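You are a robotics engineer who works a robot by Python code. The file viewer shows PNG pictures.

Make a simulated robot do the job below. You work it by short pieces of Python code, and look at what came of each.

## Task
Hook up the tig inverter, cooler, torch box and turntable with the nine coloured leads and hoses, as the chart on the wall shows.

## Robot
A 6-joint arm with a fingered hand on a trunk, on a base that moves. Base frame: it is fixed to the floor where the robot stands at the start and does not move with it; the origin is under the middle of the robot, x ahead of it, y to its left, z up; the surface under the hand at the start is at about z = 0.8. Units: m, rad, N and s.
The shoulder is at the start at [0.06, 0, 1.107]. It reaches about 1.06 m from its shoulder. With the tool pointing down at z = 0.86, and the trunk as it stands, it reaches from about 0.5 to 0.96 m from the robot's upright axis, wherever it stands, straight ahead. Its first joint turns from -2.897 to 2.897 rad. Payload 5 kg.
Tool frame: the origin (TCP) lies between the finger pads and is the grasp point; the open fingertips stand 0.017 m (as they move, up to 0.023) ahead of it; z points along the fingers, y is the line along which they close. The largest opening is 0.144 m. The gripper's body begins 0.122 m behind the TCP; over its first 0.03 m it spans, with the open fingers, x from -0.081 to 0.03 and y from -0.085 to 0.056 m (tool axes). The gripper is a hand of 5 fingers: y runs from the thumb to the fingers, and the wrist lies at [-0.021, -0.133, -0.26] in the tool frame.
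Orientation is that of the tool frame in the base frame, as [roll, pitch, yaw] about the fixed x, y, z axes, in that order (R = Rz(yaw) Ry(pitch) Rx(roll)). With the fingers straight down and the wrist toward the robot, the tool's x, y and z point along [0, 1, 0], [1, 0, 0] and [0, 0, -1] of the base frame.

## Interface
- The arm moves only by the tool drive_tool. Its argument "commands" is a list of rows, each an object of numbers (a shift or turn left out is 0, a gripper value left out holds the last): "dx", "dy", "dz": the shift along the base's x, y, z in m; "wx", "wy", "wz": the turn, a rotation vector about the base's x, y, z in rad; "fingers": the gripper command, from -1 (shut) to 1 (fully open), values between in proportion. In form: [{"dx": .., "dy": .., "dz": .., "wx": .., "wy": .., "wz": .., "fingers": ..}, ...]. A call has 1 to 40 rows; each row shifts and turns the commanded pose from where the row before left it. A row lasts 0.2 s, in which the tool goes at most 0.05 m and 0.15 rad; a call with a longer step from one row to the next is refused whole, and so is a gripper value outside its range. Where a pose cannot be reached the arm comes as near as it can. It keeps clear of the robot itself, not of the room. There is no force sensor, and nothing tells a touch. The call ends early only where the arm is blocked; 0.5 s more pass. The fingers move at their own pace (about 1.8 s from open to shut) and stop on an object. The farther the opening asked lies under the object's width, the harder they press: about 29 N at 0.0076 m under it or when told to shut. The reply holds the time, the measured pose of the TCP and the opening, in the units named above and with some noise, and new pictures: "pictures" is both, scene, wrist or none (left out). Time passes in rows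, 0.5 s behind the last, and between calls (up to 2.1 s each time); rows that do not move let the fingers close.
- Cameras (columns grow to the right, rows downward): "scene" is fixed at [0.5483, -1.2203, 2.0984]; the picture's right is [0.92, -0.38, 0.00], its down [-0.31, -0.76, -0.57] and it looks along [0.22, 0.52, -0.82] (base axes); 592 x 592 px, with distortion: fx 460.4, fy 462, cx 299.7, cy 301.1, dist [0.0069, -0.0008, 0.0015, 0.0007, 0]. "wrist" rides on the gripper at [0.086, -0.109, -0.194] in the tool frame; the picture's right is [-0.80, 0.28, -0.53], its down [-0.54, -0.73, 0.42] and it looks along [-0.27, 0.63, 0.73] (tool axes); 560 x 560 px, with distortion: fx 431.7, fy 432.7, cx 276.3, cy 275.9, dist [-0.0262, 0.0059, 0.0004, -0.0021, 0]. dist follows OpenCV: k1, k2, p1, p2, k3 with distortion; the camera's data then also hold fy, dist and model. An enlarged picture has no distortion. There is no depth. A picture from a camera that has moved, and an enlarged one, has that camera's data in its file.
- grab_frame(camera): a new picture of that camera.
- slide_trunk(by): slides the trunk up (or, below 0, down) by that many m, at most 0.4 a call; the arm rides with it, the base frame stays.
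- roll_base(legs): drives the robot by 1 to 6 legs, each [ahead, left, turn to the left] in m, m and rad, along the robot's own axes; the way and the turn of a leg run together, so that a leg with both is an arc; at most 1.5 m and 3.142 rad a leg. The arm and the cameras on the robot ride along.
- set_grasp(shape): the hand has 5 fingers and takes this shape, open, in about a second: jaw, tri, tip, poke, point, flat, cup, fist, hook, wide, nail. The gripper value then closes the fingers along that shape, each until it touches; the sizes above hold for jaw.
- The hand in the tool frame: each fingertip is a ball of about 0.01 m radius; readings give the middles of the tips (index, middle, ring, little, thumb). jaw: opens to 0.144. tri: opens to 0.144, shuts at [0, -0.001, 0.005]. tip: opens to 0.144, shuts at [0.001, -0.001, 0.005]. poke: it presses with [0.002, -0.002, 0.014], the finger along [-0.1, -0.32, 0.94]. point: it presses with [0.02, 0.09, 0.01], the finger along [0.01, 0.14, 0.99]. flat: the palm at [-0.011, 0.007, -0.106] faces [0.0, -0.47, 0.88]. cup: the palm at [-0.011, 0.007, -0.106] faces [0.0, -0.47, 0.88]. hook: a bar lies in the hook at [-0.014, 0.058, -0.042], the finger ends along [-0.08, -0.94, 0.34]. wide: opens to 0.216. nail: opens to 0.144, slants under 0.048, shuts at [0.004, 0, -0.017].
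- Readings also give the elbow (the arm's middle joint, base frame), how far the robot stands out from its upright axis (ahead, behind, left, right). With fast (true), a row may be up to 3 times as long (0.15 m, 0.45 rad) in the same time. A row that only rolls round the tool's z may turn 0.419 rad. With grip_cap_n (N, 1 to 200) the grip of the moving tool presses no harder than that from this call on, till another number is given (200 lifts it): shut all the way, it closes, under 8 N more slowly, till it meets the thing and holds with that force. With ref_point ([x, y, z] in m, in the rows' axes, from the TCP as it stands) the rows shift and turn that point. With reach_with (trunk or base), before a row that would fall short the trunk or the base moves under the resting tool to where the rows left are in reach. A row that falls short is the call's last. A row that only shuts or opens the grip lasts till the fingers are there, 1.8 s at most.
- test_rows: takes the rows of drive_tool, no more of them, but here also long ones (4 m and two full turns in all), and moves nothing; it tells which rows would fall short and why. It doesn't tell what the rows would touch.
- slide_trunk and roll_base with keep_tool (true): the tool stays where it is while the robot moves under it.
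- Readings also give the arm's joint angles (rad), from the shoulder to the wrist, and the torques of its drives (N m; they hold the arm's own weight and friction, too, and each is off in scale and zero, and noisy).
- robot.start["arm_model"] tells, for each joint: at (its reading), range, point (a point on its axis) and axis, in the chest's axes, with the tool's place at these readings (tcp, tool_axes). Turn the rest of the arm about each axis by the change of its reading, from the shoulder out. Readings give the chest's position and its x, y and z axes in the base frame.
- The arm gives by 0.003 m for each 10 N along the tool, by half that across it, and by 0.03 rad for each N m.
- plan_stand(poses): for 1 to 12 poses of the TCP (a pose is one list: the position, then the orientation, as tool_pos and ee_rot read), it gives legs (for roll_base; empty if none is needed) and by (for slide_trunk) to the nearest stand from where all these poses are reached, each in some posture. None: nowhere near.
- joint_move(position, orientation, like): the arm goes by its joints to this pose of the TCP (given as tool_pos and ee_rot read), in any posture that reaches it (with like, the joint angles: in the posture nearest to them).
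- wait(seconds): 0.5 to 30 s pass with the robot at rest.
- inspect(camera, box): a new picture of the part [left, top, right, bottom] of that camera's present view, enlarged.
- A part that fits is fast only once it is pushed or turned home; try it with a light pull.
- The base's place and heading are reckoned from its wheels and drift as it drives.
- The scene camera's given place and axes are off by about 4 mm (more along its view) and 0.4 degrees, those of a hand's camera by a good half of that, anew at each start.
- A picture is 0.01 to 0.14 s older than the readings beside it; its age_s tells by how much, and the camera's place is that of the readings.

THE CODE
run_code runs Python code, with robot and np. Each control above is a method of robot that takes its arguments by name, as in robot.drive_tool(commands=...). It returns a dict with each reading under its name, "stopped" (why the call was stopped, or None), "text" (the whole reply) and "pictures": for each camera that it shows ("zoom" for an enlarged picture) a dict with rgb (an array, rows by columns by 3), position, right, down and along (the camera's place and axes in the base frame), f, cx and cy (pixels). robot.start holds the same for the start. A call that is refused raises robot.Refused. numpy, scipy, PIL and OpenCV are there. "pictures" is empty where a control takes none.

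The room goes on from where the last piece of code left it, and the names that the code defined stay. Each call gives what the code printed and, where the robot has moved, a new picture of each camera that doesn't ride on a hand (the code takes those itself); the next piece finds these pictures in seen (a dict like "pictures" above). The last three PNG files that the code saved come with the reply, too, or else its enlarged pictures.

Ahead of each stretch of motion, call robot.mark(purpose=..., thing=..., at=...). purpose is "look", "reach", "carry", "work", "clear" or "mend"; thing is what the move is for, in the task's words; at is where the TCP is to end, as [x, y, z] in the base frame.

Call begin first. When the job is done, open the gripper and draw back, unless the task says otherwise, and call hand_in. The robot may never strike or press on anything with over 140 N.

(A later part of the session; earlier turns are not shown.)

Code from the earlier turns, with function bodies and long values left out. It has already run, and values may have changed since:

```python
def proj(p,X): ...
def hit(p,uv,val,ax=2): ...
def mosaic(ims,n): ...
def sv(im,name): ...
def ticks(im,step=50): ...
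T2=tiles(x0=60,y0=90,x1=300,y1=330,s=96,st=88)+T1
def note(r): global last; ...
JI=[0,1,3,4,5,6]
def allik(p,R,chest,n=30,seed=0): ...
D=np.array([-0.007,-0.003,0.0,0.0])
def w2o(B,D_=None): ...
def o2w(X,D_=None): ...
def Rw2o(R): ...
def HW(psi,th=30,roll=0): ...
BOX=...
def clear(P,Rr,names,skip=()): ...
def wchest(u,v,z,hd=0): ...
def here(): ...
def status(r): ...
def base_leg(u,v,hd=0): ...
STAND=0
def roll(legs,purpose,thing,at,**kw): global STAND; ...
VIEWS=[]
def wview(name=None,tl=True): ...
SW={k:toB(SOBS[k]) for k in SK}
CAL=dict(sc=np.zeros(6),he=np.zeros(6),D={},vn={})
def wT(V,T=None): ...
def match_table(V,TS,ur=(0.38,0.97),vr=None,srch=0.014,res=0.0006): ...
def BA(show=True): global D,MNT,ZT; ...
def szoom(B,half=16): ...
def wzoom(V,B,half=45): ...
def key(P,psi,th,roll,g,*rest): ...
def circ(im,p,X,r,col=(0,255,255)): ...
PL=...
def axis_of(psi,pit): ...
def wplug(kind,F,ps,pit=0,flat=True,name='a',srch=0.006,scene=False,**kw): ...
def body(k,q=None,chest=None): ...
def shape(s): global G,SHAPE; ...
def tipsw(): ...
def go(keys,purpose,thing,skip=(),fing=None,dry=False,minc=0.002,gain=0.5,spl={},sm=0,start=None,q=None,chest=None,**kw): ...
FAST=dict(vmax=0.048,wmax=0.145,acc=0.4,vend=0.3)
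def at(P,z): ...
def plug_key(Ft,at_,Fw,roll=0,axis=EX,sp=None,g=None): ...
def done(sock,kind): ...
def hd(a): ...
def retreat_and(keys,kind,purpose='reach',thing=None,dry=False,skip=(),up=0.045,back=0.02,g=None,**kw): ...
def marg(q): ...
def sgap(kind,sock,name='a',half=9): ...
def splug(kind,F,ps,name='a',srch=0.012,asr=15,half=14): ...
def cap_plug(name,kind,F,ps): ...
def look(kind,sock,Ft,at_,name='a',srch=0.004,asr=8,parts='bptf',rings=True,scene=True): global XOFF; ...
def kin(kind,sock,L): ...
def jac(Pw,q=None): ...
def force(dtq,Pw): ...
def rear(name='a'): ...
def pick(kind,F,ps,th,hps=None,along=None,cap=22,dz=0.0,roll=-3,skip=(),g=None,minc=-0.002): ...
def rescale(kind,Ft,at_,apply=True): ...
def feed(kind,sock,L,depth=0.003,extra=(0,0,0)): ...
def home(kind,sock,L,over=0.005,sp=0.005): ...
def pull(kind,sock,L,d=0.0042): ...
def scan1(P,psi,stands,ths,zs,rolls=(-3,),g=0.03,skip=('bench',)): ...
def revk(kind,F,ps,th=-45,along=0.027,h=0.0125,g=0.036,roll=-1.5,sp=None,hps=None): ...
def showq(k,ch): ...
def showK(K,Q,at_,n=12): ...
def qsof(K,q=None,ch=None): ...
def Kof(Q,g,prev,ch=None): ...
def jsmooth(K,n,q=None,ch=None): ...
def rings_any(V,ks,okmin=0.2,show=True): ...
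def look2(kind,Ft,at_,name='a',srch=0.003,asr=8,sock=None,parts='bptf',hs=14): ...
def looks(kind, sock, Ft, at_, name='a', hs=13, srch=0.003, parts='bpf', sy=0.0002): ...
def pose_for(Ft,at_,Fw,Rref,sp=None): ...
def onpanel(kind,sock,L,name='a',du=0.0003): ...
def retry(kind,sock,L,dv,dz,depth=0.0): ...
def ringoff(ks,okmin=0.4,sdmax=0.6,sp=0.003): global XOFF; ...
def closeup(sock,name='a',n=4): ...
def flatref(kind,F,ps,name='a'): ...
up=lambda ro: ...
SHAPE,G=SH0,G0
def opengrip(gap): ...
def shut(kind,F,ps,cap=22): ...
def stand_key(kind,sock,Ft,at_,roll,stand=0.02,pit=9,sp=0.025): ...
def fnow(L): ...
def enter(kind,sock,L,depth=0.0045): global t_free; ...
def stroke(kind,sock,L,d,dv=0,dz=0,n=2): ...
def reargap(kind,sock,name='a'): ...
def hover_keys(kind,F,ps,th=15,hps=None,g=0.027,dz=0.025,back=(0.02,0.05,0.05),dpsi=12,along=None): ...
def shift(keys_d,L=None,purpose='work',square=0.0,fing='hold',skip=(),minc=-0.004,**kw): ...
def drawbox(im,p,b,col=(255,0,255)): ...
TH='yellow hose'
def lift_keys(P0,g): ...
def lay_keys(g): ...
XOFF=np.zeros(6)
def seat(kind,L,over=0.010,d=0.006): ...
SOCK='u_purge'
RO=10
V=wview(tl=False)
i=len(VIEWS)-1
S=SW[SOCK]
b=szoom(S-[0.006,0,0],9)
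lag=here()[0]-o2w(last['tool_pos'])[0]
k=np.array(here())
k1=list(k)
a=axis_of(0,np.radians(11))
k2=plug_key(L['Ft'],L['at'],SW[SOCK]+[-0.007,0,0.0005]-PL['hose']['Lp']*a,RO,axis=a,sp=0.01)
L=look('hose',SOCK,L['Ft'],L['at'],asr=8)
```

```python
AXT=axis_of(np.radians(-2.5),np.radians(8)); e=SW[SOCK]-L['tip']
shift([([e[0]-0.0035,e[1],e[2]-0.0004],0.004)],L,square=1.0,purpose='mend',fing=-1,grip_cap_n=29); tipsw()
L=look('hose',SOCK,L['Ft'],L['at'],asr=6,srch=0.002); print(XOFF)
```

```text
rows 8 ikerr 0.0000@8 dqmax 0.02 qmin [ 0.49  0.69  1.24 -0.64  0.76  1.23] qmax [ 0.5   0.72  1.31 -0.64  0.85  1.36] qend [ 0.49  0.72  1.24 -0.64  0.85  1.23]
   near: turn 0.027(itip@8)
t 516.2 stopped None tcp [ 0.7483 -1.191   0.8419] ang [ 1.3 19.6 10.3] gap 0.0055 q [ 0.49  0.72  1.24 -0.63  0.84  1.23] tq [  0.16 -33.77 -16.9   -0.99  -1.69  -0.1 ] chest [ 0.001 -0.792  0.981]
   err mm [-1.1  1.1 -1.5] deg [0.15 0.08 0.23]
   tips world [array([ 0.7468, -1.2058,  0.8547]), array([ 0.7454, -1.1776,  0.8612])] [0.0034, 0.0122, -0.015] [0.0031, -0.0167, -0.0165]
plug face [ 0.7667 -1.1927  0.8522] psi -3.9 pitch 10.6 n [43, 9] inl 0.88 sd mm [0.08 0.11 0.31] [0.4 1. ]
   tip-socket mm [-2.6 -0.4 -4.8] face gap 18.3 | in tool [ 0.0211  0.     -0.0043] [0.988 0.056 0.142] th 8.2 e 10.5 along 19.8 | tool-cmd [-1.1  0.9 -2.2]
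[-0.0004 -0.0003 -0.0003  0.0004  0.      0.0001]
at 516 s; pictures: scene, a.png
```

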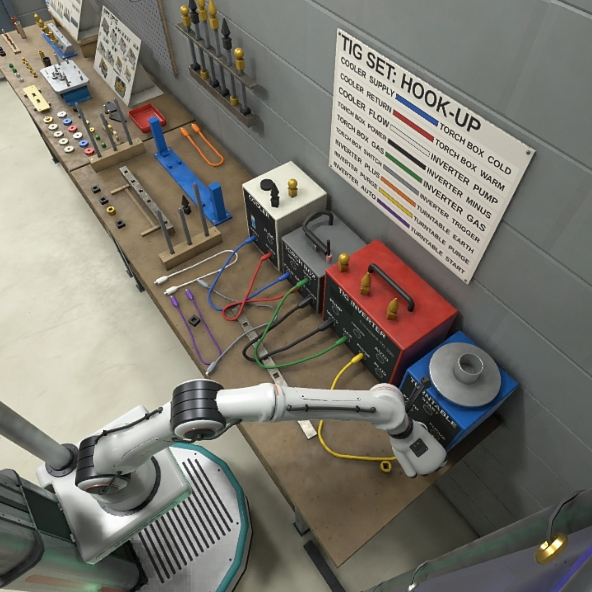

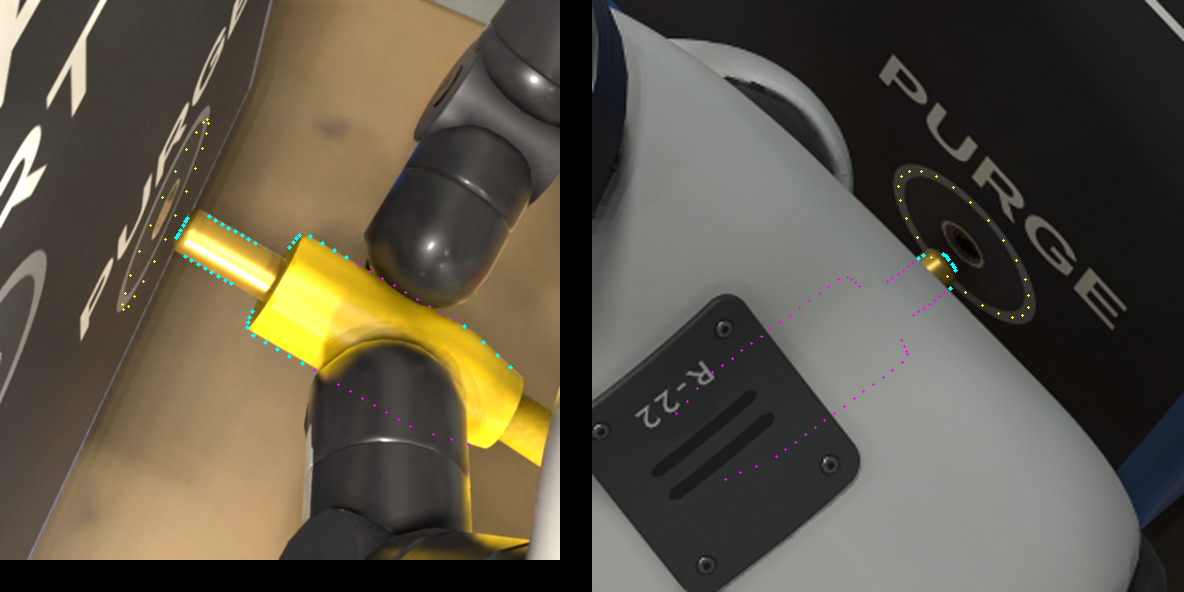

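```python
ringoff(['u_purge','u_start','u_earth'],okmin=0.3,sdmax=1.0); print(XOFF)
```

```text
      u_purge [0.  1.4 5.9] 0.0143 0.9 0.14 True
      u_start [ 0.  -0.1  3.5] 0.0143 1.0 0.09 True
   rings ['u_purge', 'u_start'] shift [-1.   0.5 -0.1] res 0.0
[-0.0011  0.0002 -0.0001  0.      0.0002 -0.0001]
at 516 s; pictures: 1791_zoom.png, 1792_zoom.png
```

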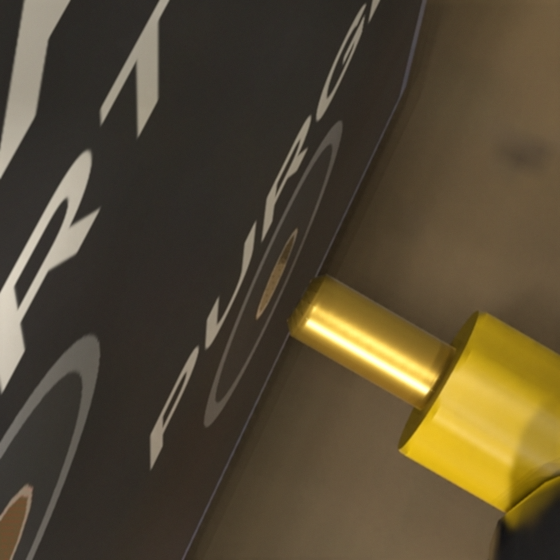

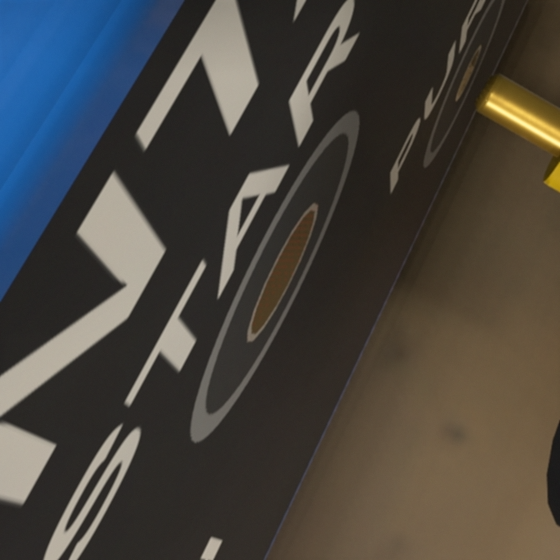

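```python
L1=look('hose',SOCK,L['Ft'],L['at'],asr=3,srch=0.0015,rings=False,name='a')
L2=look('hose',SOCK,L1['Ft'],L1['at'],asr=0,srch=0.0,rings=False,name=None)
```

```text
plug face [ 0.7662 -1.1919  0.8529] psi -4.6 pitch 9.0 n [46, 9] inl 0.89 sd mm [0.07 0.09 0.26] [0.3 0.9]
   tip-socket mm [-3.1  0.2 -4.5] face gap 18.8 | in tool [ 0.0214 -0.0003 -0.0048] [0.983 0.073 0.167] th 9.7 e 9.5 along 20.2 | tool-cmd [-1.7  1.6 -2. ]
plug face [ 0.7662 -1.1919  0.8529] psi -4.6 pitch 8.9 n [46, 9] inl 0.91 sd mm [0.06 0.09 0.26] [0.3 0.9]
   tip-socket mm [-3.   0.1 -4.6] face gap 18.8 | in tool [ 0.0214 -0.0002 -0.0047] [0.983 0.074 0.168] th 9.7 e 9.6 along 20.2 | tool-cmd [-1.7  1.6 -2. ]
at 516 s; pictures: a.png
```

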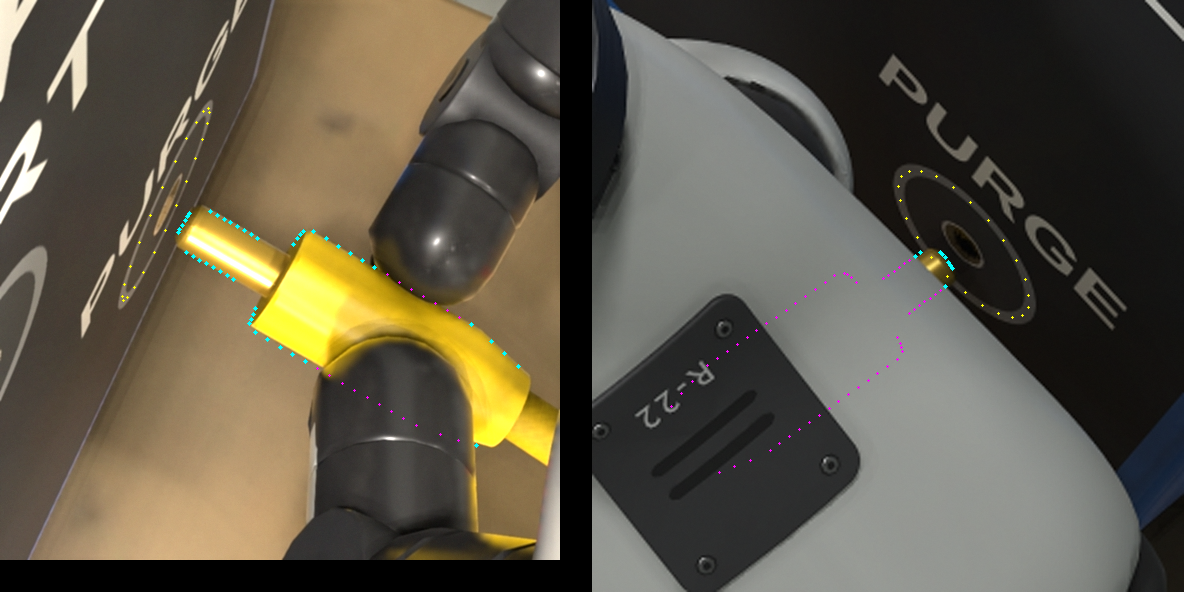

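```python
L=L2; t_free=np.array(last['joint torques'])[JI]; AXT=axis_of(np.radians(-2.5),np.radians(6)); e=SW[SOCK]-L['tip']
shift([([0.0003,e[1],e[2]+0.0003],0.003)],L,square=1.0,purpose='mend'); L=kin('hose',SOCK,L)
Lw=look('hose',SOCK,L['Ft'],L['at'],asr=0,srch=0.001,rings=False,name='a')
```

```text
rows 8 ikerr 0.0000@7 dqmax 0.01 qmin [ 0.49  0.72  1.17 -0.64  0.85  1.12] qmax [ 0.49  0.74  1.24 -0.64  0.93  1.23] qend [ 0.49  0.74  1.17 -0.64  0.93  1.12]
   near: turn 0.026(itip@8)
t 518.1 stopped None tcp [ 0.7489 -1.1918  0.8494] ang [ 2.8 17.2 10.2] gap 0.0055 q [ 0.5   0.74  1.18 -0.63  0.91  1.13] tq [ -0.39 -34.41 -17.51  -1.25  -1.45   0.03] chest [ 0.001 -0.792  0.981]
   err mm [ 0.   1.7 -0.7] deg [ 0.09 -0.49  0.09]
   by kinematics: tip-socket [-3.   0.4  1.4] gap 18.8 axis [-2.7  6.6]
plug face [ 0.7664 -1.1942  0.8533] psi -5.4 pitch -1.2 n [44, 0] inl 0.98 sd mm [0.08 0.33 0.95] [0.5 1.2]
   tip-socket mm [-2.7 -2.4 -6.9] face gap 18.6 | in tool [0.0198 0.0029 0.0007] [0.947 0.143 0.288] th 16.9 e 12.7 along 21.7 | tool-cmd [-1.8  2.1 -1.3]
at 518 s; pictures: scene, a.png
```

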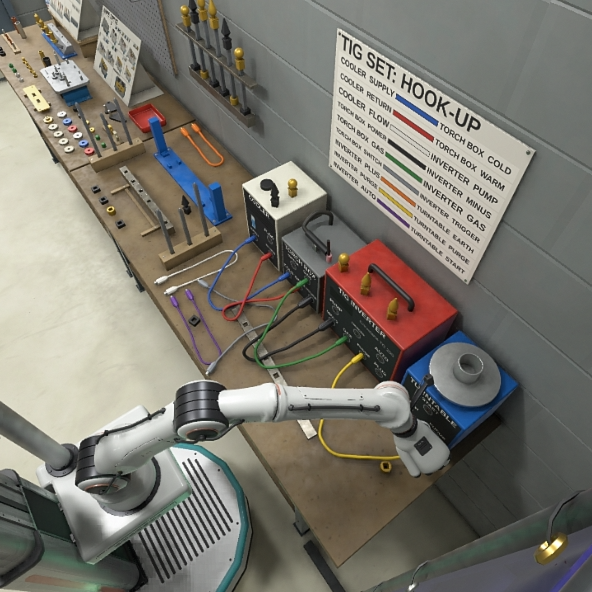

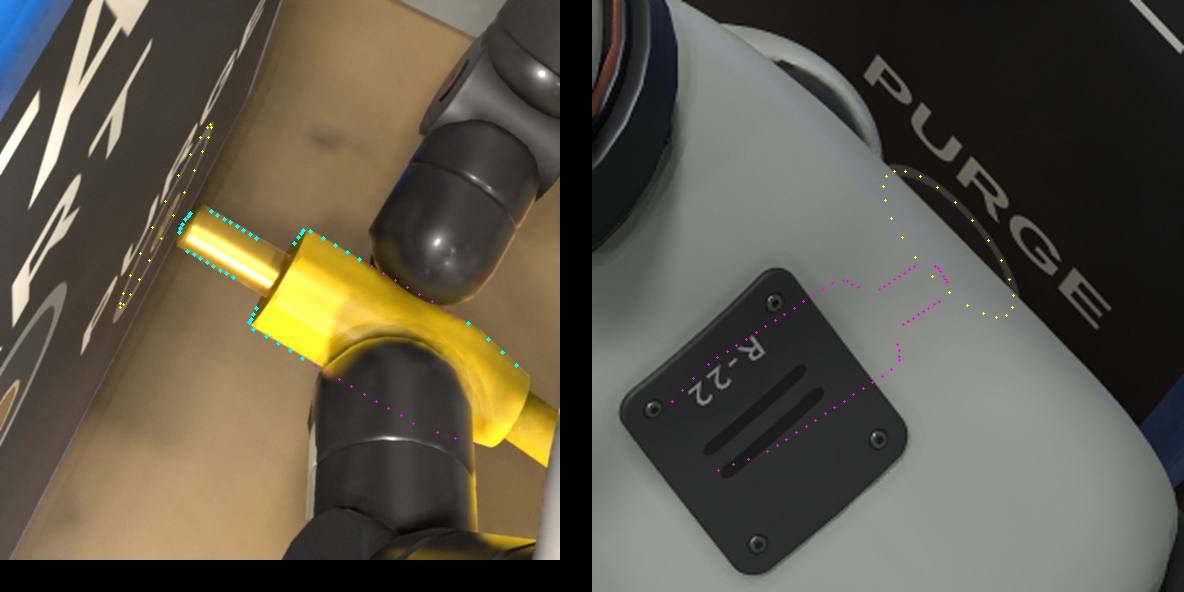

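```python
t_free=np.array(last['joint torques'])[JI]
shift([([0.001,0.001,-0.0007],0.003),([0.0075,0.001,-0.0003],0.003)]); print('   force',fnow(L)); L=kin('hose',SOCK,L)
V=wview(tl=False); i=len(VIEWS)-1; CAL['vn'][i]=XOFF; a=wzoom(V,SW[SOCK]-[0.014,0,0],70); VIEWS.pop(); CAL['vn'].pop(i,None); sv(np.array(a['rgb']),'a')
```

```text
rows 3 ikerr 0.0000@2 dqmax 0.01 qmin [ 0.48  0.74  1.13 -0.64  0.93  1.12] qmax [ 0.49  0.77  1.17 -0.64  0.95  1.12] qend [ 0.48  0.77  1.13 -0.64  0.95  1.12]
   near: turn 0.019(itip@3)
t 519.2 stopped None tcp [ 0.7546 -1.1926  0.8475] ang [ 2.6 16.4 10.3] gap 0.0054 q [ 0.49  0.77  1.13 -0.64  0.95  1.11] tq [ -1.56 -34.97 -18.9   -0.94  -2.28   0.16] chest [ 0.001 -0.792  0.981]
   err mm [-1.8 -0.2 -2.3] deg [ 0.1   0.25 -0.03]
   force [-4.3  0.5 -0. ]
   by kinematics: tip-socket [ 3.4 -0.1 -0.8] gap 12.4 axis [-2.8  5.9]
at 519 s; pictures: scene, a.png
```

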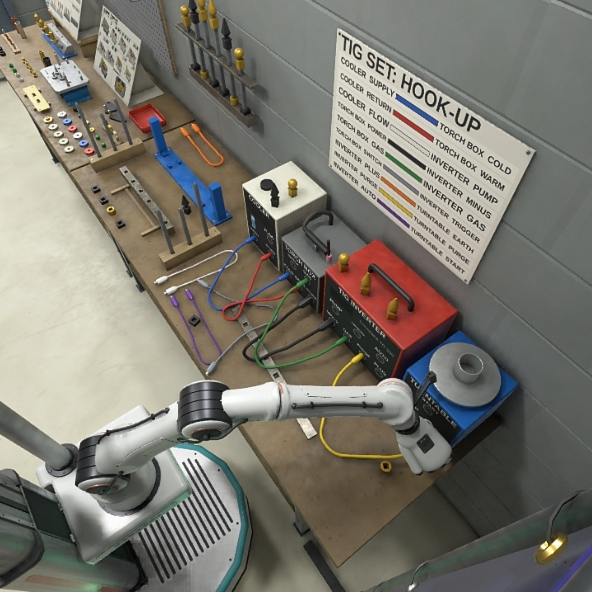

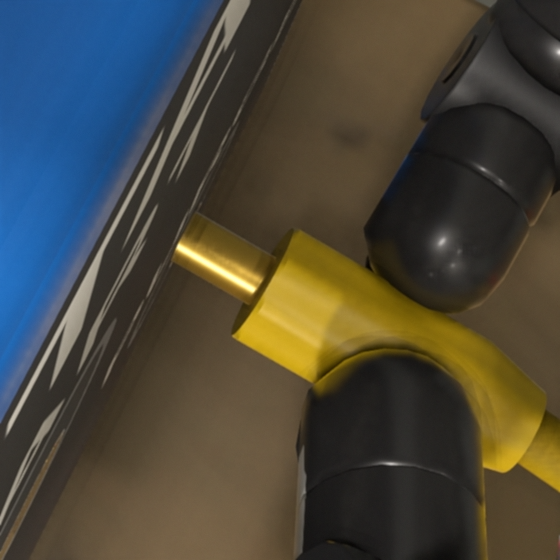

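```python
AXT=axis_of(np.radians(-1),np.radians(1.5))
shift([([0.004,0.0002,0.0004],0.003)],L,square=1.0); print('   force',fnow(L)); L=kin('hose',SOCK,L)
if fnow(L)[0]>-9:
    L=stroke('hose',SOCK,L,SW[SOCK][0]-L['F'][0]+0.011,0.0008,0.001); L=pull('hose',SOCK,L,d=0.0055)
AXT=axis_of(0,np.radians(0.5))
```

```text
rows 10 ikerr 0.0000@0 dqmax 0.02 qmin [ 0.47  0.77  0.99 -0.68  0.95  0.99] qmax [ 0.48  0.83  1.13 -0.65  1.1   1.12] qend [ 0.47  0.83  0.99 -0.68  1.1   0.99]
   near: turn 0.014(iDIP@10)
t 521.4 stopped None tcp [ 0.7585 -1.1939  0.8519] ang [ 3.5 12.4 10.3] gap 0.0053 q [ 0.48  0.83  1.01 -0.68  1.09  1.  ] tq [ -1.35 -35.88 -19.39  -1.05  -1.89   0.12] chest [ 0.001 -0.792  0.981]
   err mm [-1.1 -0.6 -1. ] deg [-0.08 -0.17 -0.15]
   force [-1.7 -0.4 -2. ]
   by kinematics: tip-socket [ 8.2 -1.   0.7] gap 7.7 axis [-1.1  1.9]
rows 0 ikerr 0.0000@0 dqmax 0.00 qmin [ 0.46  0.9   0.88 -0.69  1.17  0.96] qmax [ 0.46  0.9   0.88 -0.69  1.17  0.96] qend [ 0.46  0.9   0.88 -0.69  1.17  0.96]
   near: turn -0.005(iDIP@0)
t 522.4 stopped None tcp [ 0.7716 -1.1941  0.8525] ang [ 3.6 12.4 10.7] gap 0.0054 q [ 0.47  0.89  0.9  -0.68  1.15  0.96] tq [ -7.69 -36.5  -21.42   0.78  -3.88   0.63] chest [-0.001 -0.792  0.981]
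   err mm [-6.6 -1.5 -1.4] deg [ 0.31 -0.11 -0.12]
   tips world [array([ 0.7726, -1.2089,  0.8653]), array([ 0.7685, -1.1814,  0.8723])] [0.0034, 0.0122, -0.015] [0.0014, -0.0163, -0.0172]
   force [-15.5  -1.9  -0.2]
   by kinematics: tip-socket [21.7 -1.1  1.9] gap -5.7 axis [-1.1  1.8]
rows 3 ikerr 0.0000@0 dqmax 0.03 qmin [ 0.46  0.86  0.86 -0.69  1.13  0.96] qmax [ 0.47  0.91  0.94 -0.68  1.17  0.98] qend [ 0.47  0.86  0.94 -0.68  1.13  0.98]
   near: turn -0.005(iDIP@0), pipe 0.012(cam@0)
Traceback (most recent call last):
  File "code241", line 4, in <module>
    L=stroke('hose',SOCK,L,SW[SOCK][0]-L['F'][0]+0.011,0.0008,0.001); L=pull('hose',SOCK,L,d=0.0055)
                                                                        ~~~~^^^^^^^^^^^^^^^^^^^^^^^^
  File "code150", line 6, in pull
    shift([([-max(lag,0)-d,0,0],0.005)]); f=force(np.array(last['joint torques'])[JI]-t_free,L['tip'])[0]; print('   force',f); return kin(kind,sock,L)
    ~~~~~^^^^^^^^^^^^^^^^^^^^^^^^^^^^^^^
  File "code206", line 6, in shift
    return go([list(p+np.array(d))+list(a)+[k[6],sp] for d,sp in keys_d],purpose,TH,fing=fing,gain=0,skip=skip,minc=minc,spl=dict(acc=0.25,vend=0.06),**kw)
  File "code61", line 18, in go
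    if E.max()>0.001 or bad: raise RuntimeError('check failed %s'%bad)
                             ^^^^^^^^^^^^^^^^^^^^^^^^^^^^^^^^^^^^^^^^^
RuntimeError: check failed ['turn']
at 522 s; pictures: scene
```

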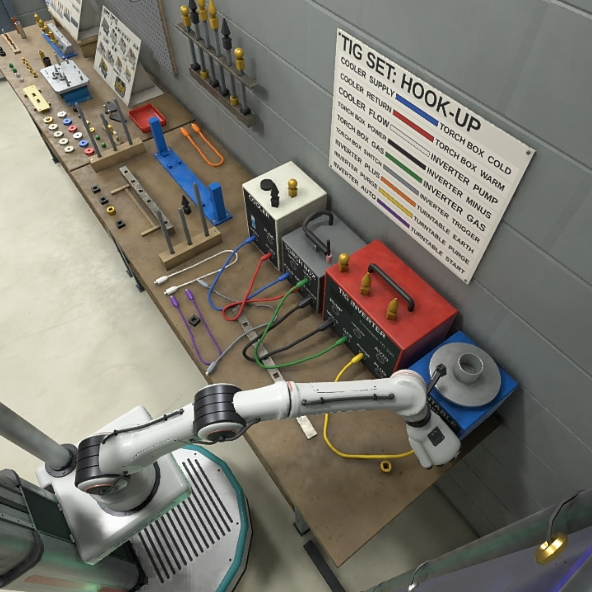

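```python
def pull(kind,sock,L,d=0.0042):
    lag=here()[0]-o2w(last['tool_pos'])[0]
    shift([([-max(lag,0)-d,0,0],0.005)],minc=-0.015); f=force(np.array(last['joint torques'])[JI]-t_free,L['tip'])[0]; print('   force',f); return kin(kind,sock,L)
L=pull('hose',SOCK,L,d=0.006); tipsw()
reargap('hose',SOCK,'a')
```

```text
rows 3 ikerr 0.0000@0 dqmax 0.03 qmin [ 0.46  0.86  0.86 -0.69  1.13  0.96] qmax [ 0.47  0.91  0.95 -0.68  1.17  0.98] qend [ 0.47  0.86  0.95 -0.68  1.13  0.98]
   near: turn -0.005(iDIP@0), pipe 0.012(cam@0)
t 523.4 stopped None tcp [ 0.7675 -1.1942  0.8538] ang [ 4.  12.5 10.6] gap 0.0044 q [ 0.48  0.86  0.96 -0.67  1.11  0.97] tq [  0.7  -34.57 -14.99  -1.37   0.33  -0.5 ] chest [ 0.003 -0.792  0.982]
   err mm [ 1.9 -1.6 -0.1] deg [ 0.2  -0.22  0.26]
   force [ 9.5 -3.9 -1.5]
   by kinematics: tip-socket [17.5  0.3  3.3] gap -1.5 axis [-0.7  2. ]
   tips world [array([ 0.7686, -1.209 ,  0.8667]), array([ 0.7666, -1.1802,  0.8734])] [0.0034, 0.0122, -0.015] [0.0037, -0.0174, -0.0163]
at 523 s; pictures: scene, a.png
```

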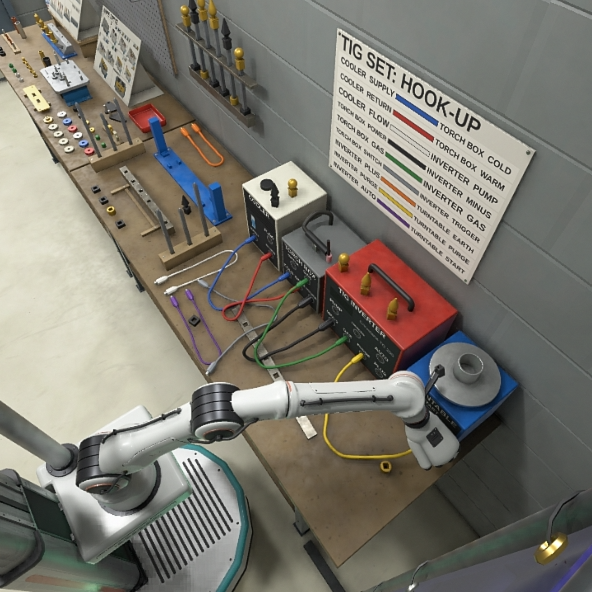

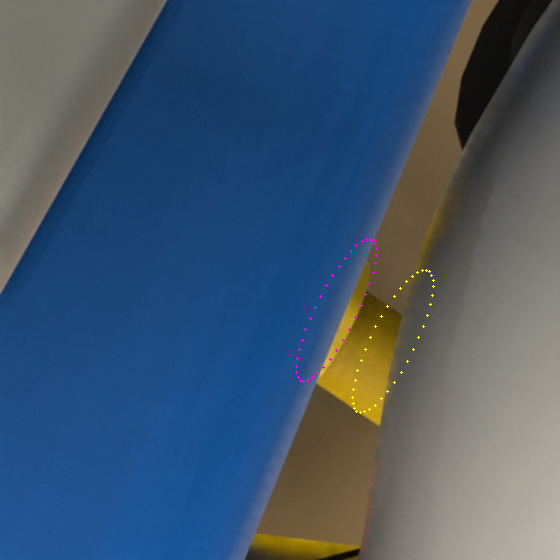

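```python
done('u_purge','hose')
O1=splug('pow',[0.897,0.485],90,'a',half=10); O2=splug('pow',[0.953,0.485],90,None,half=10)
cap_plug('orange2','pow',O2[0],O2[1])
SH0,G0=SHAPE,G.copy(); SHAPE='tip'; G=np.array([0.001,0,0.0045])
P=at(O1[0]-0.027*hd(O1[1]),0.012)
scan1(P,O1[1],[(0.03,v_,0) for v_ in (0.05,0.2)],(0,10,20),(1.147,),rolls=(0,6),g=0.034)
SHAPE,G=SH0,G0
p=szoom([0.85,0.38,0.9],55); im=np.array(p['rgb']); im2=im.copy()
for k_ in ('post2','wallrack','jig','pk6'): drawbox(im2,p,BOX[k_])
sv(mosaic([im,im2],2),'b')
```

```text
plug face [0.8969 0.4709 0.8122] psi 87.5 pitch -0.0 n [45] inl 1.00 sd mm [0.12 0.4  0.2 ] [0.2 0.2]
plug face [0.9518 0.4705 0.8122] psi 87.5 pitch -0.0 n [41] inl 0.98 sd mm [0.14 0.4  0.2 ] [0.2 0.2]
   (0.03, 0.05) 1.147 psi 87 th 0 ro 0 
   (0.03, 0.05) 1.147 psi 87 th 0 ro 6 
   (0.03, 0.05) 1.147 psi 87 th 10 ro 0 [-0.46  1.34  0.62 -0.49  0.65  0.62] m0.58 s0.04 orange2 0.006(itip)
   (0.03, 0.05) 1.147 psi 87 th 10 ro 6 
   (0.03, 0.05) 1.147 psi 87 th 20 ro 0 [-0.41  1.27  0.81 -0.16  0.4   0.51] m0.77 s0.05 post2 -0.000(cuff)
   (0.03, 0.05) 1.147 psi 87 th 20 ro 6 [-0.39  1.37  0.57 -0.12  0.67  0.37] m0.53 s0.04 orange2 0.003(iDIP)
   (0.03, 0.2) 1.147 psi 87 th 0 ro 0 [-0.33  1.15  0.97 -0.65  0.54  0.63] m0.91 s0.05 orange2 0.006(itip)
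   (0.03, 0.2) 1.147 psi 87 th 0 ro 6 [-0.31  1.24  0.77 -0.5   0.75  0.36] m0.73 s0.05 orange2 0.004(iDIP)
   (0.03, 0.2) 1.147 psi 87 th 10 ro 0 [-0.27  1.11  1.07 -0.27  0.36  0.43] m0.95 s0.05 orange2 0.006(itip)
   (0.03, 0.2) 1.147 psi 87 th 10 ro 6 [-0.26  1.18  0.89 -0.19  0.58  0.25] m0.86 s0.07 orange2 0.003(iDIP)
   (0.03, 0.2) 1.147 psi 87 th 20 ro 0 [-0.21  1.1   1.13  0.46  0.27 -0.17] m0.96 s0.03 post2 -0.000(cuff)
   (0.03, 0.2) 1.147 psi 87 th 20 ro 6 [-0.2   1.16  0.98  0.23  0.48 -0.03] m0.90 s0.06 orange2 0.003(iDIP)
at 523 s; pictures: a.png, b.png
```

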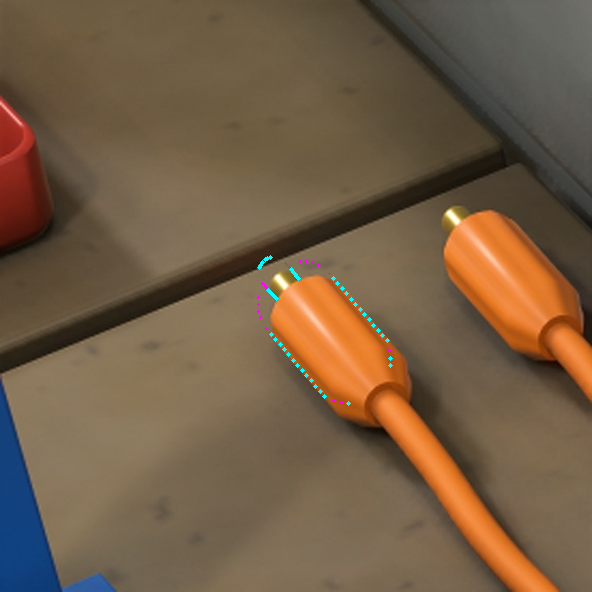

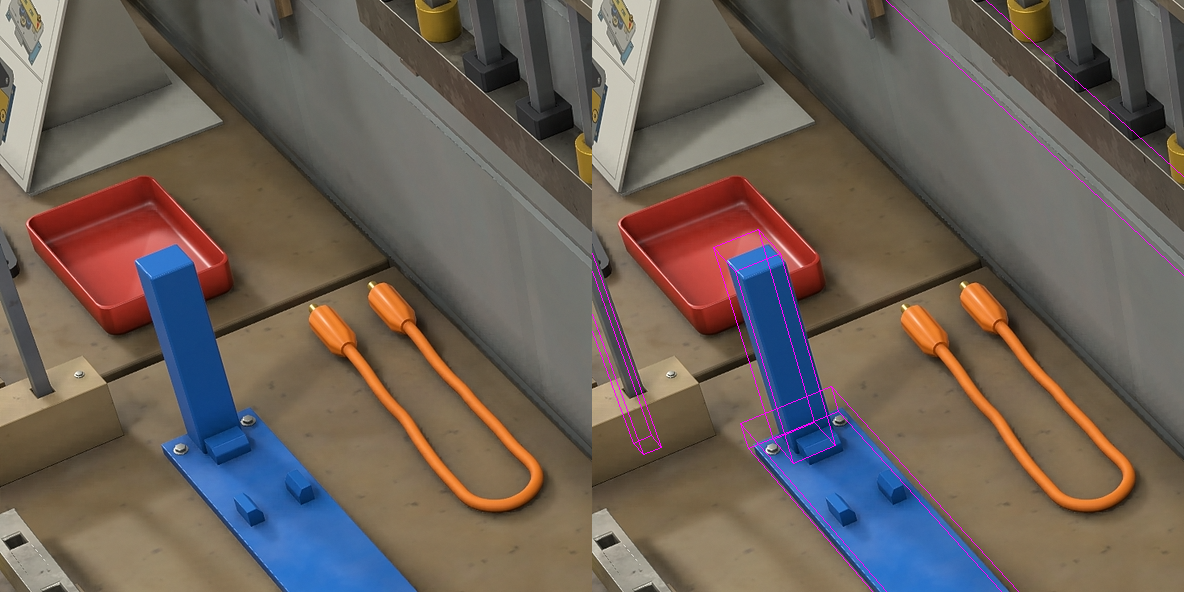

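```python
O1=splug('pow',[0.896,0.462],88,'a',half=10,srch=0.006,asr=5); O2=splug('pow',[0.951,0.462],88,None,half=10,srch=0.006,asr=5)
cap_plug('orange2','pow',O2[0],O2[1])
def scan2(P,psi,stands,ths,zs,rolls=(-3,),g=0.03,skip=('bench',),br=1):
    for (u,v,hd_) in stands:
      for z in zs:
        ch=wchest(u,v,z,hd_)
        for th in ths:
          for ro in rolls:
            k=np.array(key(P,psi,th,ro,g)); S=allik(w2o(k[:3]),Rw2o(HW(*k[3:6])),ch,n=14); out=[]
            for q,s in S:
                if abs(q[0])>2.2 or marg(q)<-0.05 or q[4]*br<0: continue
                c=clear(*body(k,q,ch),skip=skip); out.append('%s '%q.round(2)+', '.join('%s %.3f(%s)'%(n,*b) for n,b in sorted(c.items(),key=lambda x:x[1][0])[:4] if b[0]<0.05))
            print('  ',(u,v),z,'psi %.0f th'%psi,th,'ro',ro,' | '.join(out))
SH0,G0=SHAPE,G.copy(); SHAPE='tip'; G=np.array([0.001,0,0.0045])
P=at(O1[0]-0.025*hd(O1[1]),0.012)
scan2(P,O1[1],[(0.03,v_,0) for v_ in (0.12,0.2,0.28)],(10,18),(0.982,),rolls=(0,4),g=0.034)
SHAPE,G=SH0,G0
```

```text
plug face [0.8962 0.4621 0.8123] psi 88.5 pitch 0.1 n [59] inl 1.00 sd mm [0.12 0.3  0.2 ] [0.2 0.2]
plug face [0.9509 0.46   0.8123] psi 88.8 pitch 0.1 n [64] inl 1.00 sd mm [0.13 0.31 0.2 ] [0.2 0.2]
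   (0.03, 0.12) 0.982 psi 88 th 10 ro 0 [-0.36  0.97  0.9  -0.36  0.72  0.37] orange2 0.006(itip), post2 0.007(cuff), wall 0.023(iMCP)
   (0.03, 0.12) 0.982 psi 88 th 10 ro 4 [-0.35  1.04  0.75 -0.34  0.89  0.26] orange2 0.005(iDIP), wall 0.015(iMCP), post2 0.021(cuff)
   (0.03, 0.12) 0.982 psi 88 th 18 ro 0 [-0.32  0.93  1.   -0.09  0.59  0.25] post2 0.003(cuff), orange2 0.006(itip), wall 0.023(iMCP)
   (0.03, 0.12) 0.982 psi 88 th 18 ro 4 [-0.31  0.99  0.87 -0.11  0.75  0.2 ] orange2 0.004(iDIP), wall 0.015(iMCP), post2 0.016(cuff)
   (0.03, 0.2) 0.982 psi 88 th 10 ro 0 [-0.25  0.87  1.07 -0.23  0.63  0.22] orange2 0.006(itip), post2 0.007(cuff), wall 0.023(iMCP)
   (0.03, 0.2) 0.982 psi 88 th 10 ro 4 [-0.25  0.93  0.94 -0.23  0.78  0.15] orange2 0.005(iDIP), wall 0.015(iMCP), post2 0.021(cuff)
   (0.03, 0.2) 0.982 psi 88 th 18 ro 0 [-0.2   0.85  1.13  0.09  0.54  0.03] post2 0.003(cuff), orange2 0.006(itip), wall 0.023(iMCP)
   (0.03, 0.2) 0.982 psi 88 th 18 ro 4 [-0.2   0.9   1.02  0.03  0.69  0.03] orange2 0.004(iDIP), wall 0.015(iMCP), post2 0.016(cuff)
   (0.03, 0.28) 0.982 psi 88 th 10 ro 0 [-0.14  0.82  1.16 -0.07  0.58  0.02] orange2 0.006(itip), post2 0.007(cuff), wall 0.023(iMCP), pk6 0.046(fore)
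   (0.03, 0.28) 0.982 psi 88 th 10 ro 4 [-0.14  0.87  1.05 -0.11  0.73 -0.02] orange2 0.005(iDIP), wall 0.015(iMCP), post2 0.021(cuff), pk6 0.048(fore)
   (0.03, 0.28) 0.982 psi 88 th 18 ro 0 [-0.09  0.82  1.2   0.26  0.55 -0.21] post2 0.003(cuff), orange2 0.006(itip), wall 0.023(iMCP)
   (0.03, 0.28) 0.982 psi 88 th 18 ro 4 [-0.09  0.86  1.09  0.16  0.69 -0.17] orange2 0.004(iDIP), wall 0.015(iMCP), post2 0.016(cuff)
at 523 s; pictures: a.png
```

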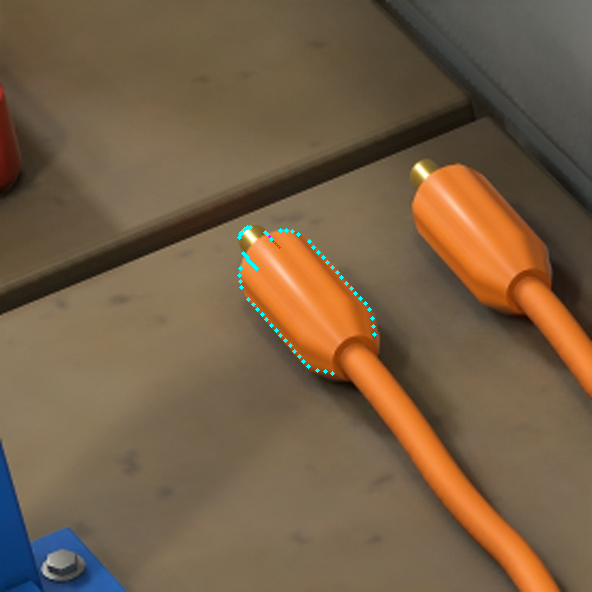

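```python
g=0.027; SV=0.18; dv=SV-(-0.792)
keys=[key([0.68,-1.14,0.96],14,12,8,g),key([0.62,-0.88,1.12],55,14,2,g),key([0.68,-0.60,1.20],86,16,2,g)]
K=retreat_and(keys,'hose',up=0.035,back=0.025,g=g,dry=True,**FAST); showK(K,go.Q,np.array([1,0,0]),n=8)
retreat_and(keys,'hose',thing='orange lead',up=0.035,back=0.025,g=g,**FAST); TH='orange lead'
sgap('hose','u_purge','a'); shape('tip')
roll([base_leg(0.03,SV+0.010,0)],'reach',TH,np.array(here()[:3])+[0.03,dv,0]); XOFF=np.zeros(6)
D[1]+=0.009; CAL['D'][STAND]=D.copy()
V=wview('b'); match_table(V,T2,srch=0.014,vr=(0.0,0.5),ur=(0.58,0.98))
```

```text
rows 18 ikerr 0.0000@6 dqmax 0.17 qmin [-0.23 -0.07  0.95 -0.68  0.93  0.03] qmax [ 0.49  0.86  1.71 -0.31  1.27  0.98] qend [-0.23  0.18  1.22 -0.31  1.27  0.03]
   near: turn 0.006(iDIP@0), pipe 0.023(cam@0)
      [ 0.767 -1.194  0.854] [ 4. 12. 10.] pin [0.98 0.02 0.21] [ 0.47  0.86  0.95 -0.68  1.12  0.98]
      [ 0.742 -1.196  0.887] [ 4. 12. 10.] pin [0.98 0.03 0.21] [ 0.49  0.75  1.05 -0.67  1.12  0.94]
      [ 0.694 -1.149  0.932] [12. 12.  8.] pin [0.96 0.18 0.21] [ 0.48  0.49  1.36 -0.62  1.    0.88]
      [ 0.666 -1.076  0.981] [24. 12.  7.] pin [0.9  0.37 0.21] [ 0.42  0.26  1.57 -0.55  0.93  0.73]
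      [ 0.648 -0.998  1.028] [36. 13.  5.] pin [0.8  0.56 0.23] [ 0.34  0.09  1.68 -0.46  0.93  0.55]
      [ 0.636 -0.917  1.073] [48. 14.  3.] pin [0.66 0.71 0.24] [ 0.24 -0.03  1.71 -0.39  0.98  0.37]
      [ 0.636 -0.833  1.111] [59. 14.  2.] pin [0.5  0.83 0.25] [ 0.11 -0.07  1.67 -0.35  1.04  0.25]
      [ 0.648 -0.745  1.14 ] [70. 15.  2.] pin [0.34 0.9  0.26] [-0.02 -0.03  1.56 -0.33  1.11  0.17]
      [ 0.667 -0.658  1.165] [79. 16.  2.] pin [0.19 0.95 0.27] [-0.15  0.08  1.39 -0.31  1.2   0.1 ]
      [ 0.68  -0.598  1.182] [86. 16.  2.] pin [0.08 0.96 0.28] [-0.23  0.18  1.22 -0.31  1.27  0.03]
      [ 0.68  -0.598  1.182] [86. 16.  2.] pin [0.08 0.96 0.28] [-0.23  0.18  1.22 -0.31  1.27  0.03]
rows 18 ikerr 0.0000@6 dqmax 0.17 qmin [-0.23 -0.07  0.95 -0.68  0.93  0.03] qmax [ 0.49  0.86  1.71 -0.31  1.27  0.98] qend [-0.23  0.18  1.22 -0.31  1.27  0.03]
   near: turn 0.006(iDIP@0), pipe 0.023(cam@0)
t 524.5 stopped None tcp [ 0.7657 -1.1943  0.8513] ang [ 3.8 12.4 10.7] gap 0.0246 q [ 0.48  0.86  0.95 -0.67  1.12  0.97] tq [  0.22 -35.64 -17.41  -1.24  -1.54   0.04] chest [ 0.001 -0.792  0.982]
   err mm [-1.8 -0.1 -2.5] deg [ 0.26 -0.16  0.16]
rows 18 ikerr 0.0000@6 dqmax 0.17 qmin [-0.23 -0.06  0.95 -0.68  0.93  0.03] qmax [ 0.49  0.86  1.71 -0.31  1.27  0.98] qend [-0.23  0.18  1.22 -0.31  1.27  0.03]
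   near: turn 0.006(iDIP@0), pipe 0.024(cam@0)
t 529.3 stopped None tcp [ 0.6795 -0.599   1.1832] ang [85.9 15.9  2. ] gap 0.0284 q [-0.22  0.18  1.22 -0.3   1.27  0.02] tq [ -0.18 -22.89 -18.09   0.13  -1.92  -0.01] chest [ 0.002 -0.79   0.98 ]
   err mm [-0.  -1.   0.9] deg [-0.06 -0.03 -0.05]
   scene gap u_purge 0.6 mm
t 530.2 stopped None tcp [ 0.6797 -0.5988  1.183 ] ang [85.9 15.9  2. ] gap 0.1315 q [-0.22  0.18  1.22 -0.3   1.27  0.03] tq [ -0.13 -22.8  -18.02   0.17  -1.91  -0.04] chest [ 0.002 -0.79   0.98 ]
t 535.3 stopped None tcp [0.708  0.3756 1.1835] ang [85.8 15.8  2. ] gap 0.1307 q [-0.22  0.18  1.22 -0.3   1.28  0.02] tq [ -1.08 -22.44 -18.02   0.24  -2.01  -0.03] chest [0.028 0.185 0.981]
[-0.0263, 0.1734, 0.232]
matches 14 14 median [3.9 4. ]
at 538 s; pictures: scene, a.png, b.png
```

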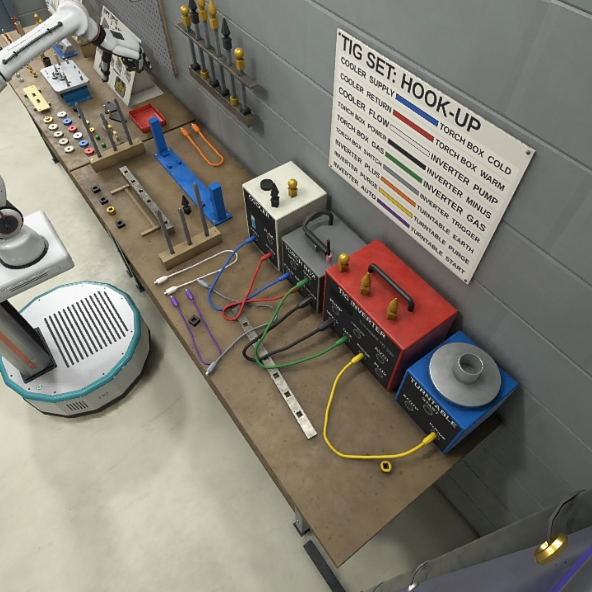

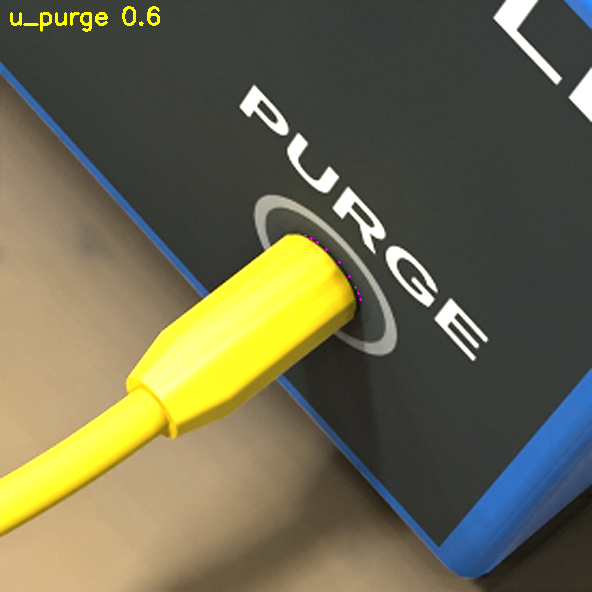

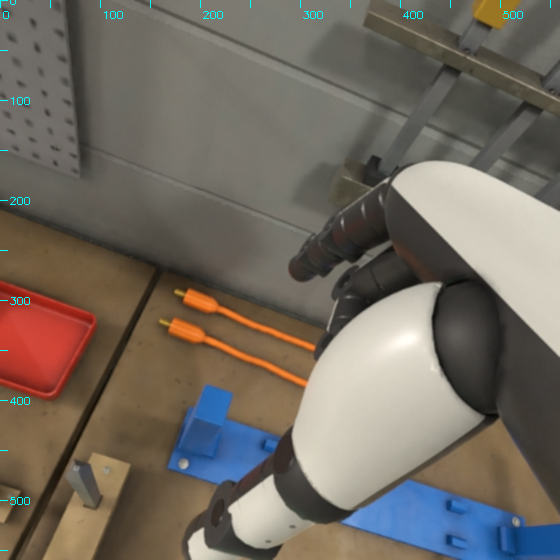

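```python
BA(); status(last); F,ps=O1; g=0.036
def tipk(kind,F,ps,th=18,along=0.025,h=0.0125,g=0.036,roll=2,sp=None,hps=None):
    P=np.array(F)-along*hd(ps); P[2]=F[2]-PL[kind]['rb']+h
    return key(P,ps if hps is None else hps,th,roll,g,sp)
keys=[key([0.80,0.41,1.10],87,16,3,0.07),key([0.875,0.432,0.94],88,17,4,0.04),tipk('pow',F-[0.002,0,0],ps,h=0.045,roll=3,sp=0.02)]
K=go(keys,'reach',TH,skip=['bench'],dry=True,spl=dict(acc=0.35,vend=0.15,vmax=0.04)); showK(K,go.Q,np.array([1,0,0]),n=6)
go(keys,'reach',TH,skip=['bench'],spl=dict(acc=0.35,vend=0.15,vmax=0.04),minc=0.006); tipsw()
V=wview('b',tl=False); VIEWS.pop()
o=wplug('pow',F,ps,name='a',srch=0.006); VIEWS.pop(); o2=wplug('pow',O2[0],O2[1],name=None,srch=0.006); VIEWS.pop()
```

```text
rms 0.47 views 18 scene [ 13.4   8.  -10.5   0.6   2.5   0.5] 
he [ 1.2  2.1  0.2  1.4 -3.4  0.6] +- [0.6 0.4 1.1 0.7 0.5 1.1] D [-16.8  -4.3   0.    0.7] rows 0.8599 0.9348 ZT 0.8002 +- 0.0012 span 0.8837
t 535.3 stopped None tcp [0.7119 0.3706 1.1835] ang [85.8 15.8  2. ] gap 0.1307 q [-0.22  0.18  1.22 -0.3   1.28  0.02] tq [ -1.08 -22.44 -18.02   0.24  -2.01  -0.03] chest [0.032 0.179 0.981]
rows 14 ikerr 0.0000@0 dqmax 0.09 qmin [-0.25  0.19  0.98 -0.31  0.72  0.03] qmax [-0.23  0.86  1.21 -0.02  1.28  0.09] qend [-0.24  0.86  1.01 -0.02  0.72  0.08]
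   near: wallrack -0.006(iMCP@8), wall 0.019(iMCP@14), orange2 0.020(itip@14)
      [0.712 0.371 1.184] [86. 16.  2.] pin [0.08 0.96 0.27] [-0.23  0.19  1.21 -0.31  1.28  0.03]
      [0.743 0.384 1.156] [86. 16.  2.] pin [0.07 0.96 0.27] [-0.24  0.28  1.16 -0.29  1.24  0.04]
      [0.795 0.405 1.101] [87. 16.  3.] pin [0.07 0.96 0.28] [-0.25  0.45  1.05 -0.26  1.17  0.06]
      [0.834 0.418 1.032] [87. 16.  3.] pin [0.06 0.96 0.28] [-0.25  0.58  1.02 -0.21  1.06  0.08]
      [0.865 0.427 0.963] [88. 17.  4.] pin [0.05 0.96 0.29] [-0.24  0.71  0.98 -0.15  0.95  0.08]
      [0.879 0.431 0.92 ] [88. 17.  4.] pin [0.05 0.95 0.3 ] [-0.24  0.77  0.98 -0.11  0.87  0.09]
      [0.887 0.433 0.881] [88. 18.  3.] pin [0.05 0.95 0.3 ] [-0.24  0.82  1.   -0.06  0.79  0.09]
      [0.894 0.435 0.849] [88. 18.  3.] pin [0.04 0.95 0.31] [-0.24  0.86  1.01 -0.02  0.72  0.08]
      [0.894 0.435 0.849] [88. 18.  3.] pin [0.04 0.95 0.31] [-0.24  0.86  1.01 -0.02  0.72  0.08]
rows 14 ikerr 0.0000@0 dqmax 0.09 qmin [-0.25  0.19  0.98 -0.31  0.72  0.03] qmax [-0.23  0.86  1.21 -0.02  1.28  0.09] qend [-0.24  0.86  1.01 -0.02  0.72  0.08]
   near: wallrack -0.006(iMCP@8), wall 0.019(iMCP@14), orange2 0.020(itip@14)
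Traceback (most recent call last):
  File "code246", line 7, in <module>
    go(keys,'reach',TH,skip=['bench'],spl=dict(acc=0.35,vend=0.15,vmax=0.04),minc=0.006); tipsw()
    ~~^^^^^^^^^^^^^^^^^^^^^^^^^^^^^^^^^^^^^^^^^^^^^^^^^^^^^^^^^^^^^^^^^^^^^^^^^^^^^^^^^^
  File "code61", line 18, in go
    if E.max()>0.001 or bad: raise RuntimeError('check failed %s'%bad)
                             ^^^^^^^^^^^^^^^^^^^^^^^^^^^^^^^^^^^^^^^^^
RuntimeError: check failed ['wallrack']
at 538 s; pictures: none, as the robot has not moved
```

```python
V=wview(tl=False); B=np.array([0.95,0.42,1.09]); a=wzoom(V,B,70); b=szoom(B,22); VIEWS.pop()
ia,ib=np.array(a['rgb']),np.array(b['rgb']); drawbox(ia,a,BOX['wallrack']); drawbox(ib,b,BOX['wallrack'])
sv(mosaic([ticks(ia),ticks(ib)],2),'a')
```

```text
at 541 s; pictures: a.png
```

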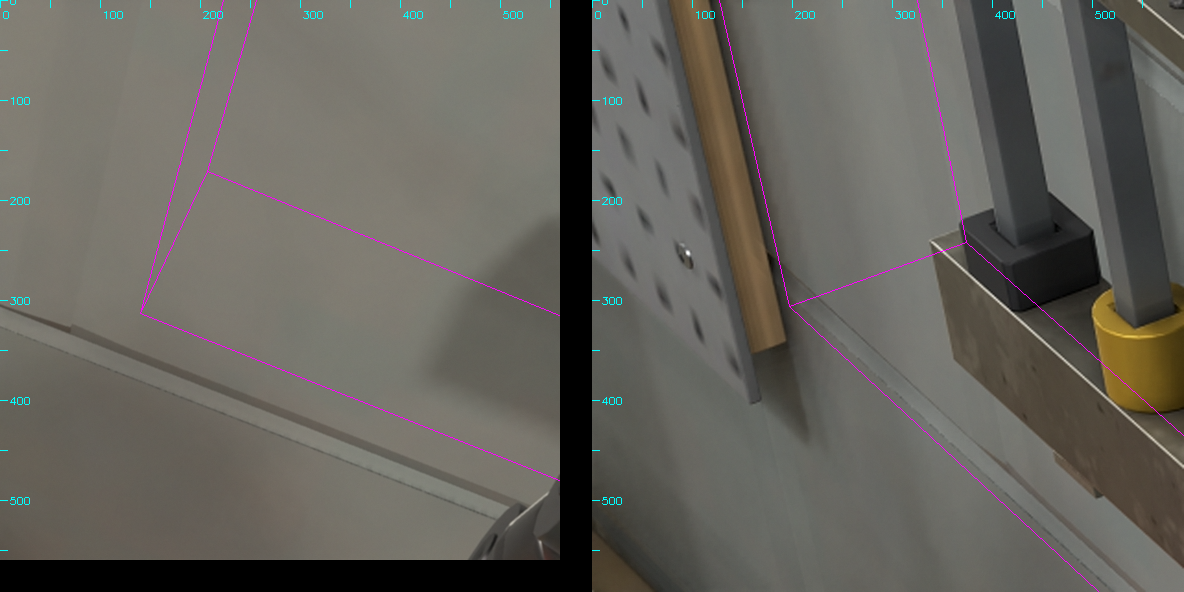

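```python
V=wview(tl=False); cw=wT(V,[V['w']])[0]
def rayw(c,uv):
    P1=hit(c,np.array([uv],float),0.0)[0]; d=P1-c['position']; return c['position'],d/np.linalg.norm(d)
o_,d_=rayw(b,[339,242])
for t in np.arange(1.6,2.1,0.05): Pt=o_+t*d_; print(Pt.round(3),proj(cw,Pt).round(0))
im=ticks(np.array(V['w']['rgb'])); VIEWS.pop()
for t in np.arange(1.6,2.1,0.025): circ(im,cw,o_+t*d_,0.002)
sv(im,'a')
```

```text
[ 0.793 -0.     1.341] [1172.  357.]
[0.81  0.04  1.318] [973. 317.]
[0.827 0.081 1.294] [833. 286.]
[0.844 0.122 1.271] [721. 261.]
[0.86  0.163 1.247] [628. 240.]
[0.877 0.204 1.224] [547. 222.]
[0.894 0.245 1.201] [478. 206.]
[0.911 0.286 1.177] [416. 193.]
[0.928 0.327 1.154] [363. 181.]
[0.945 0.367 1.131] [315. 171.]
at 543 s; pictures: a.png
```

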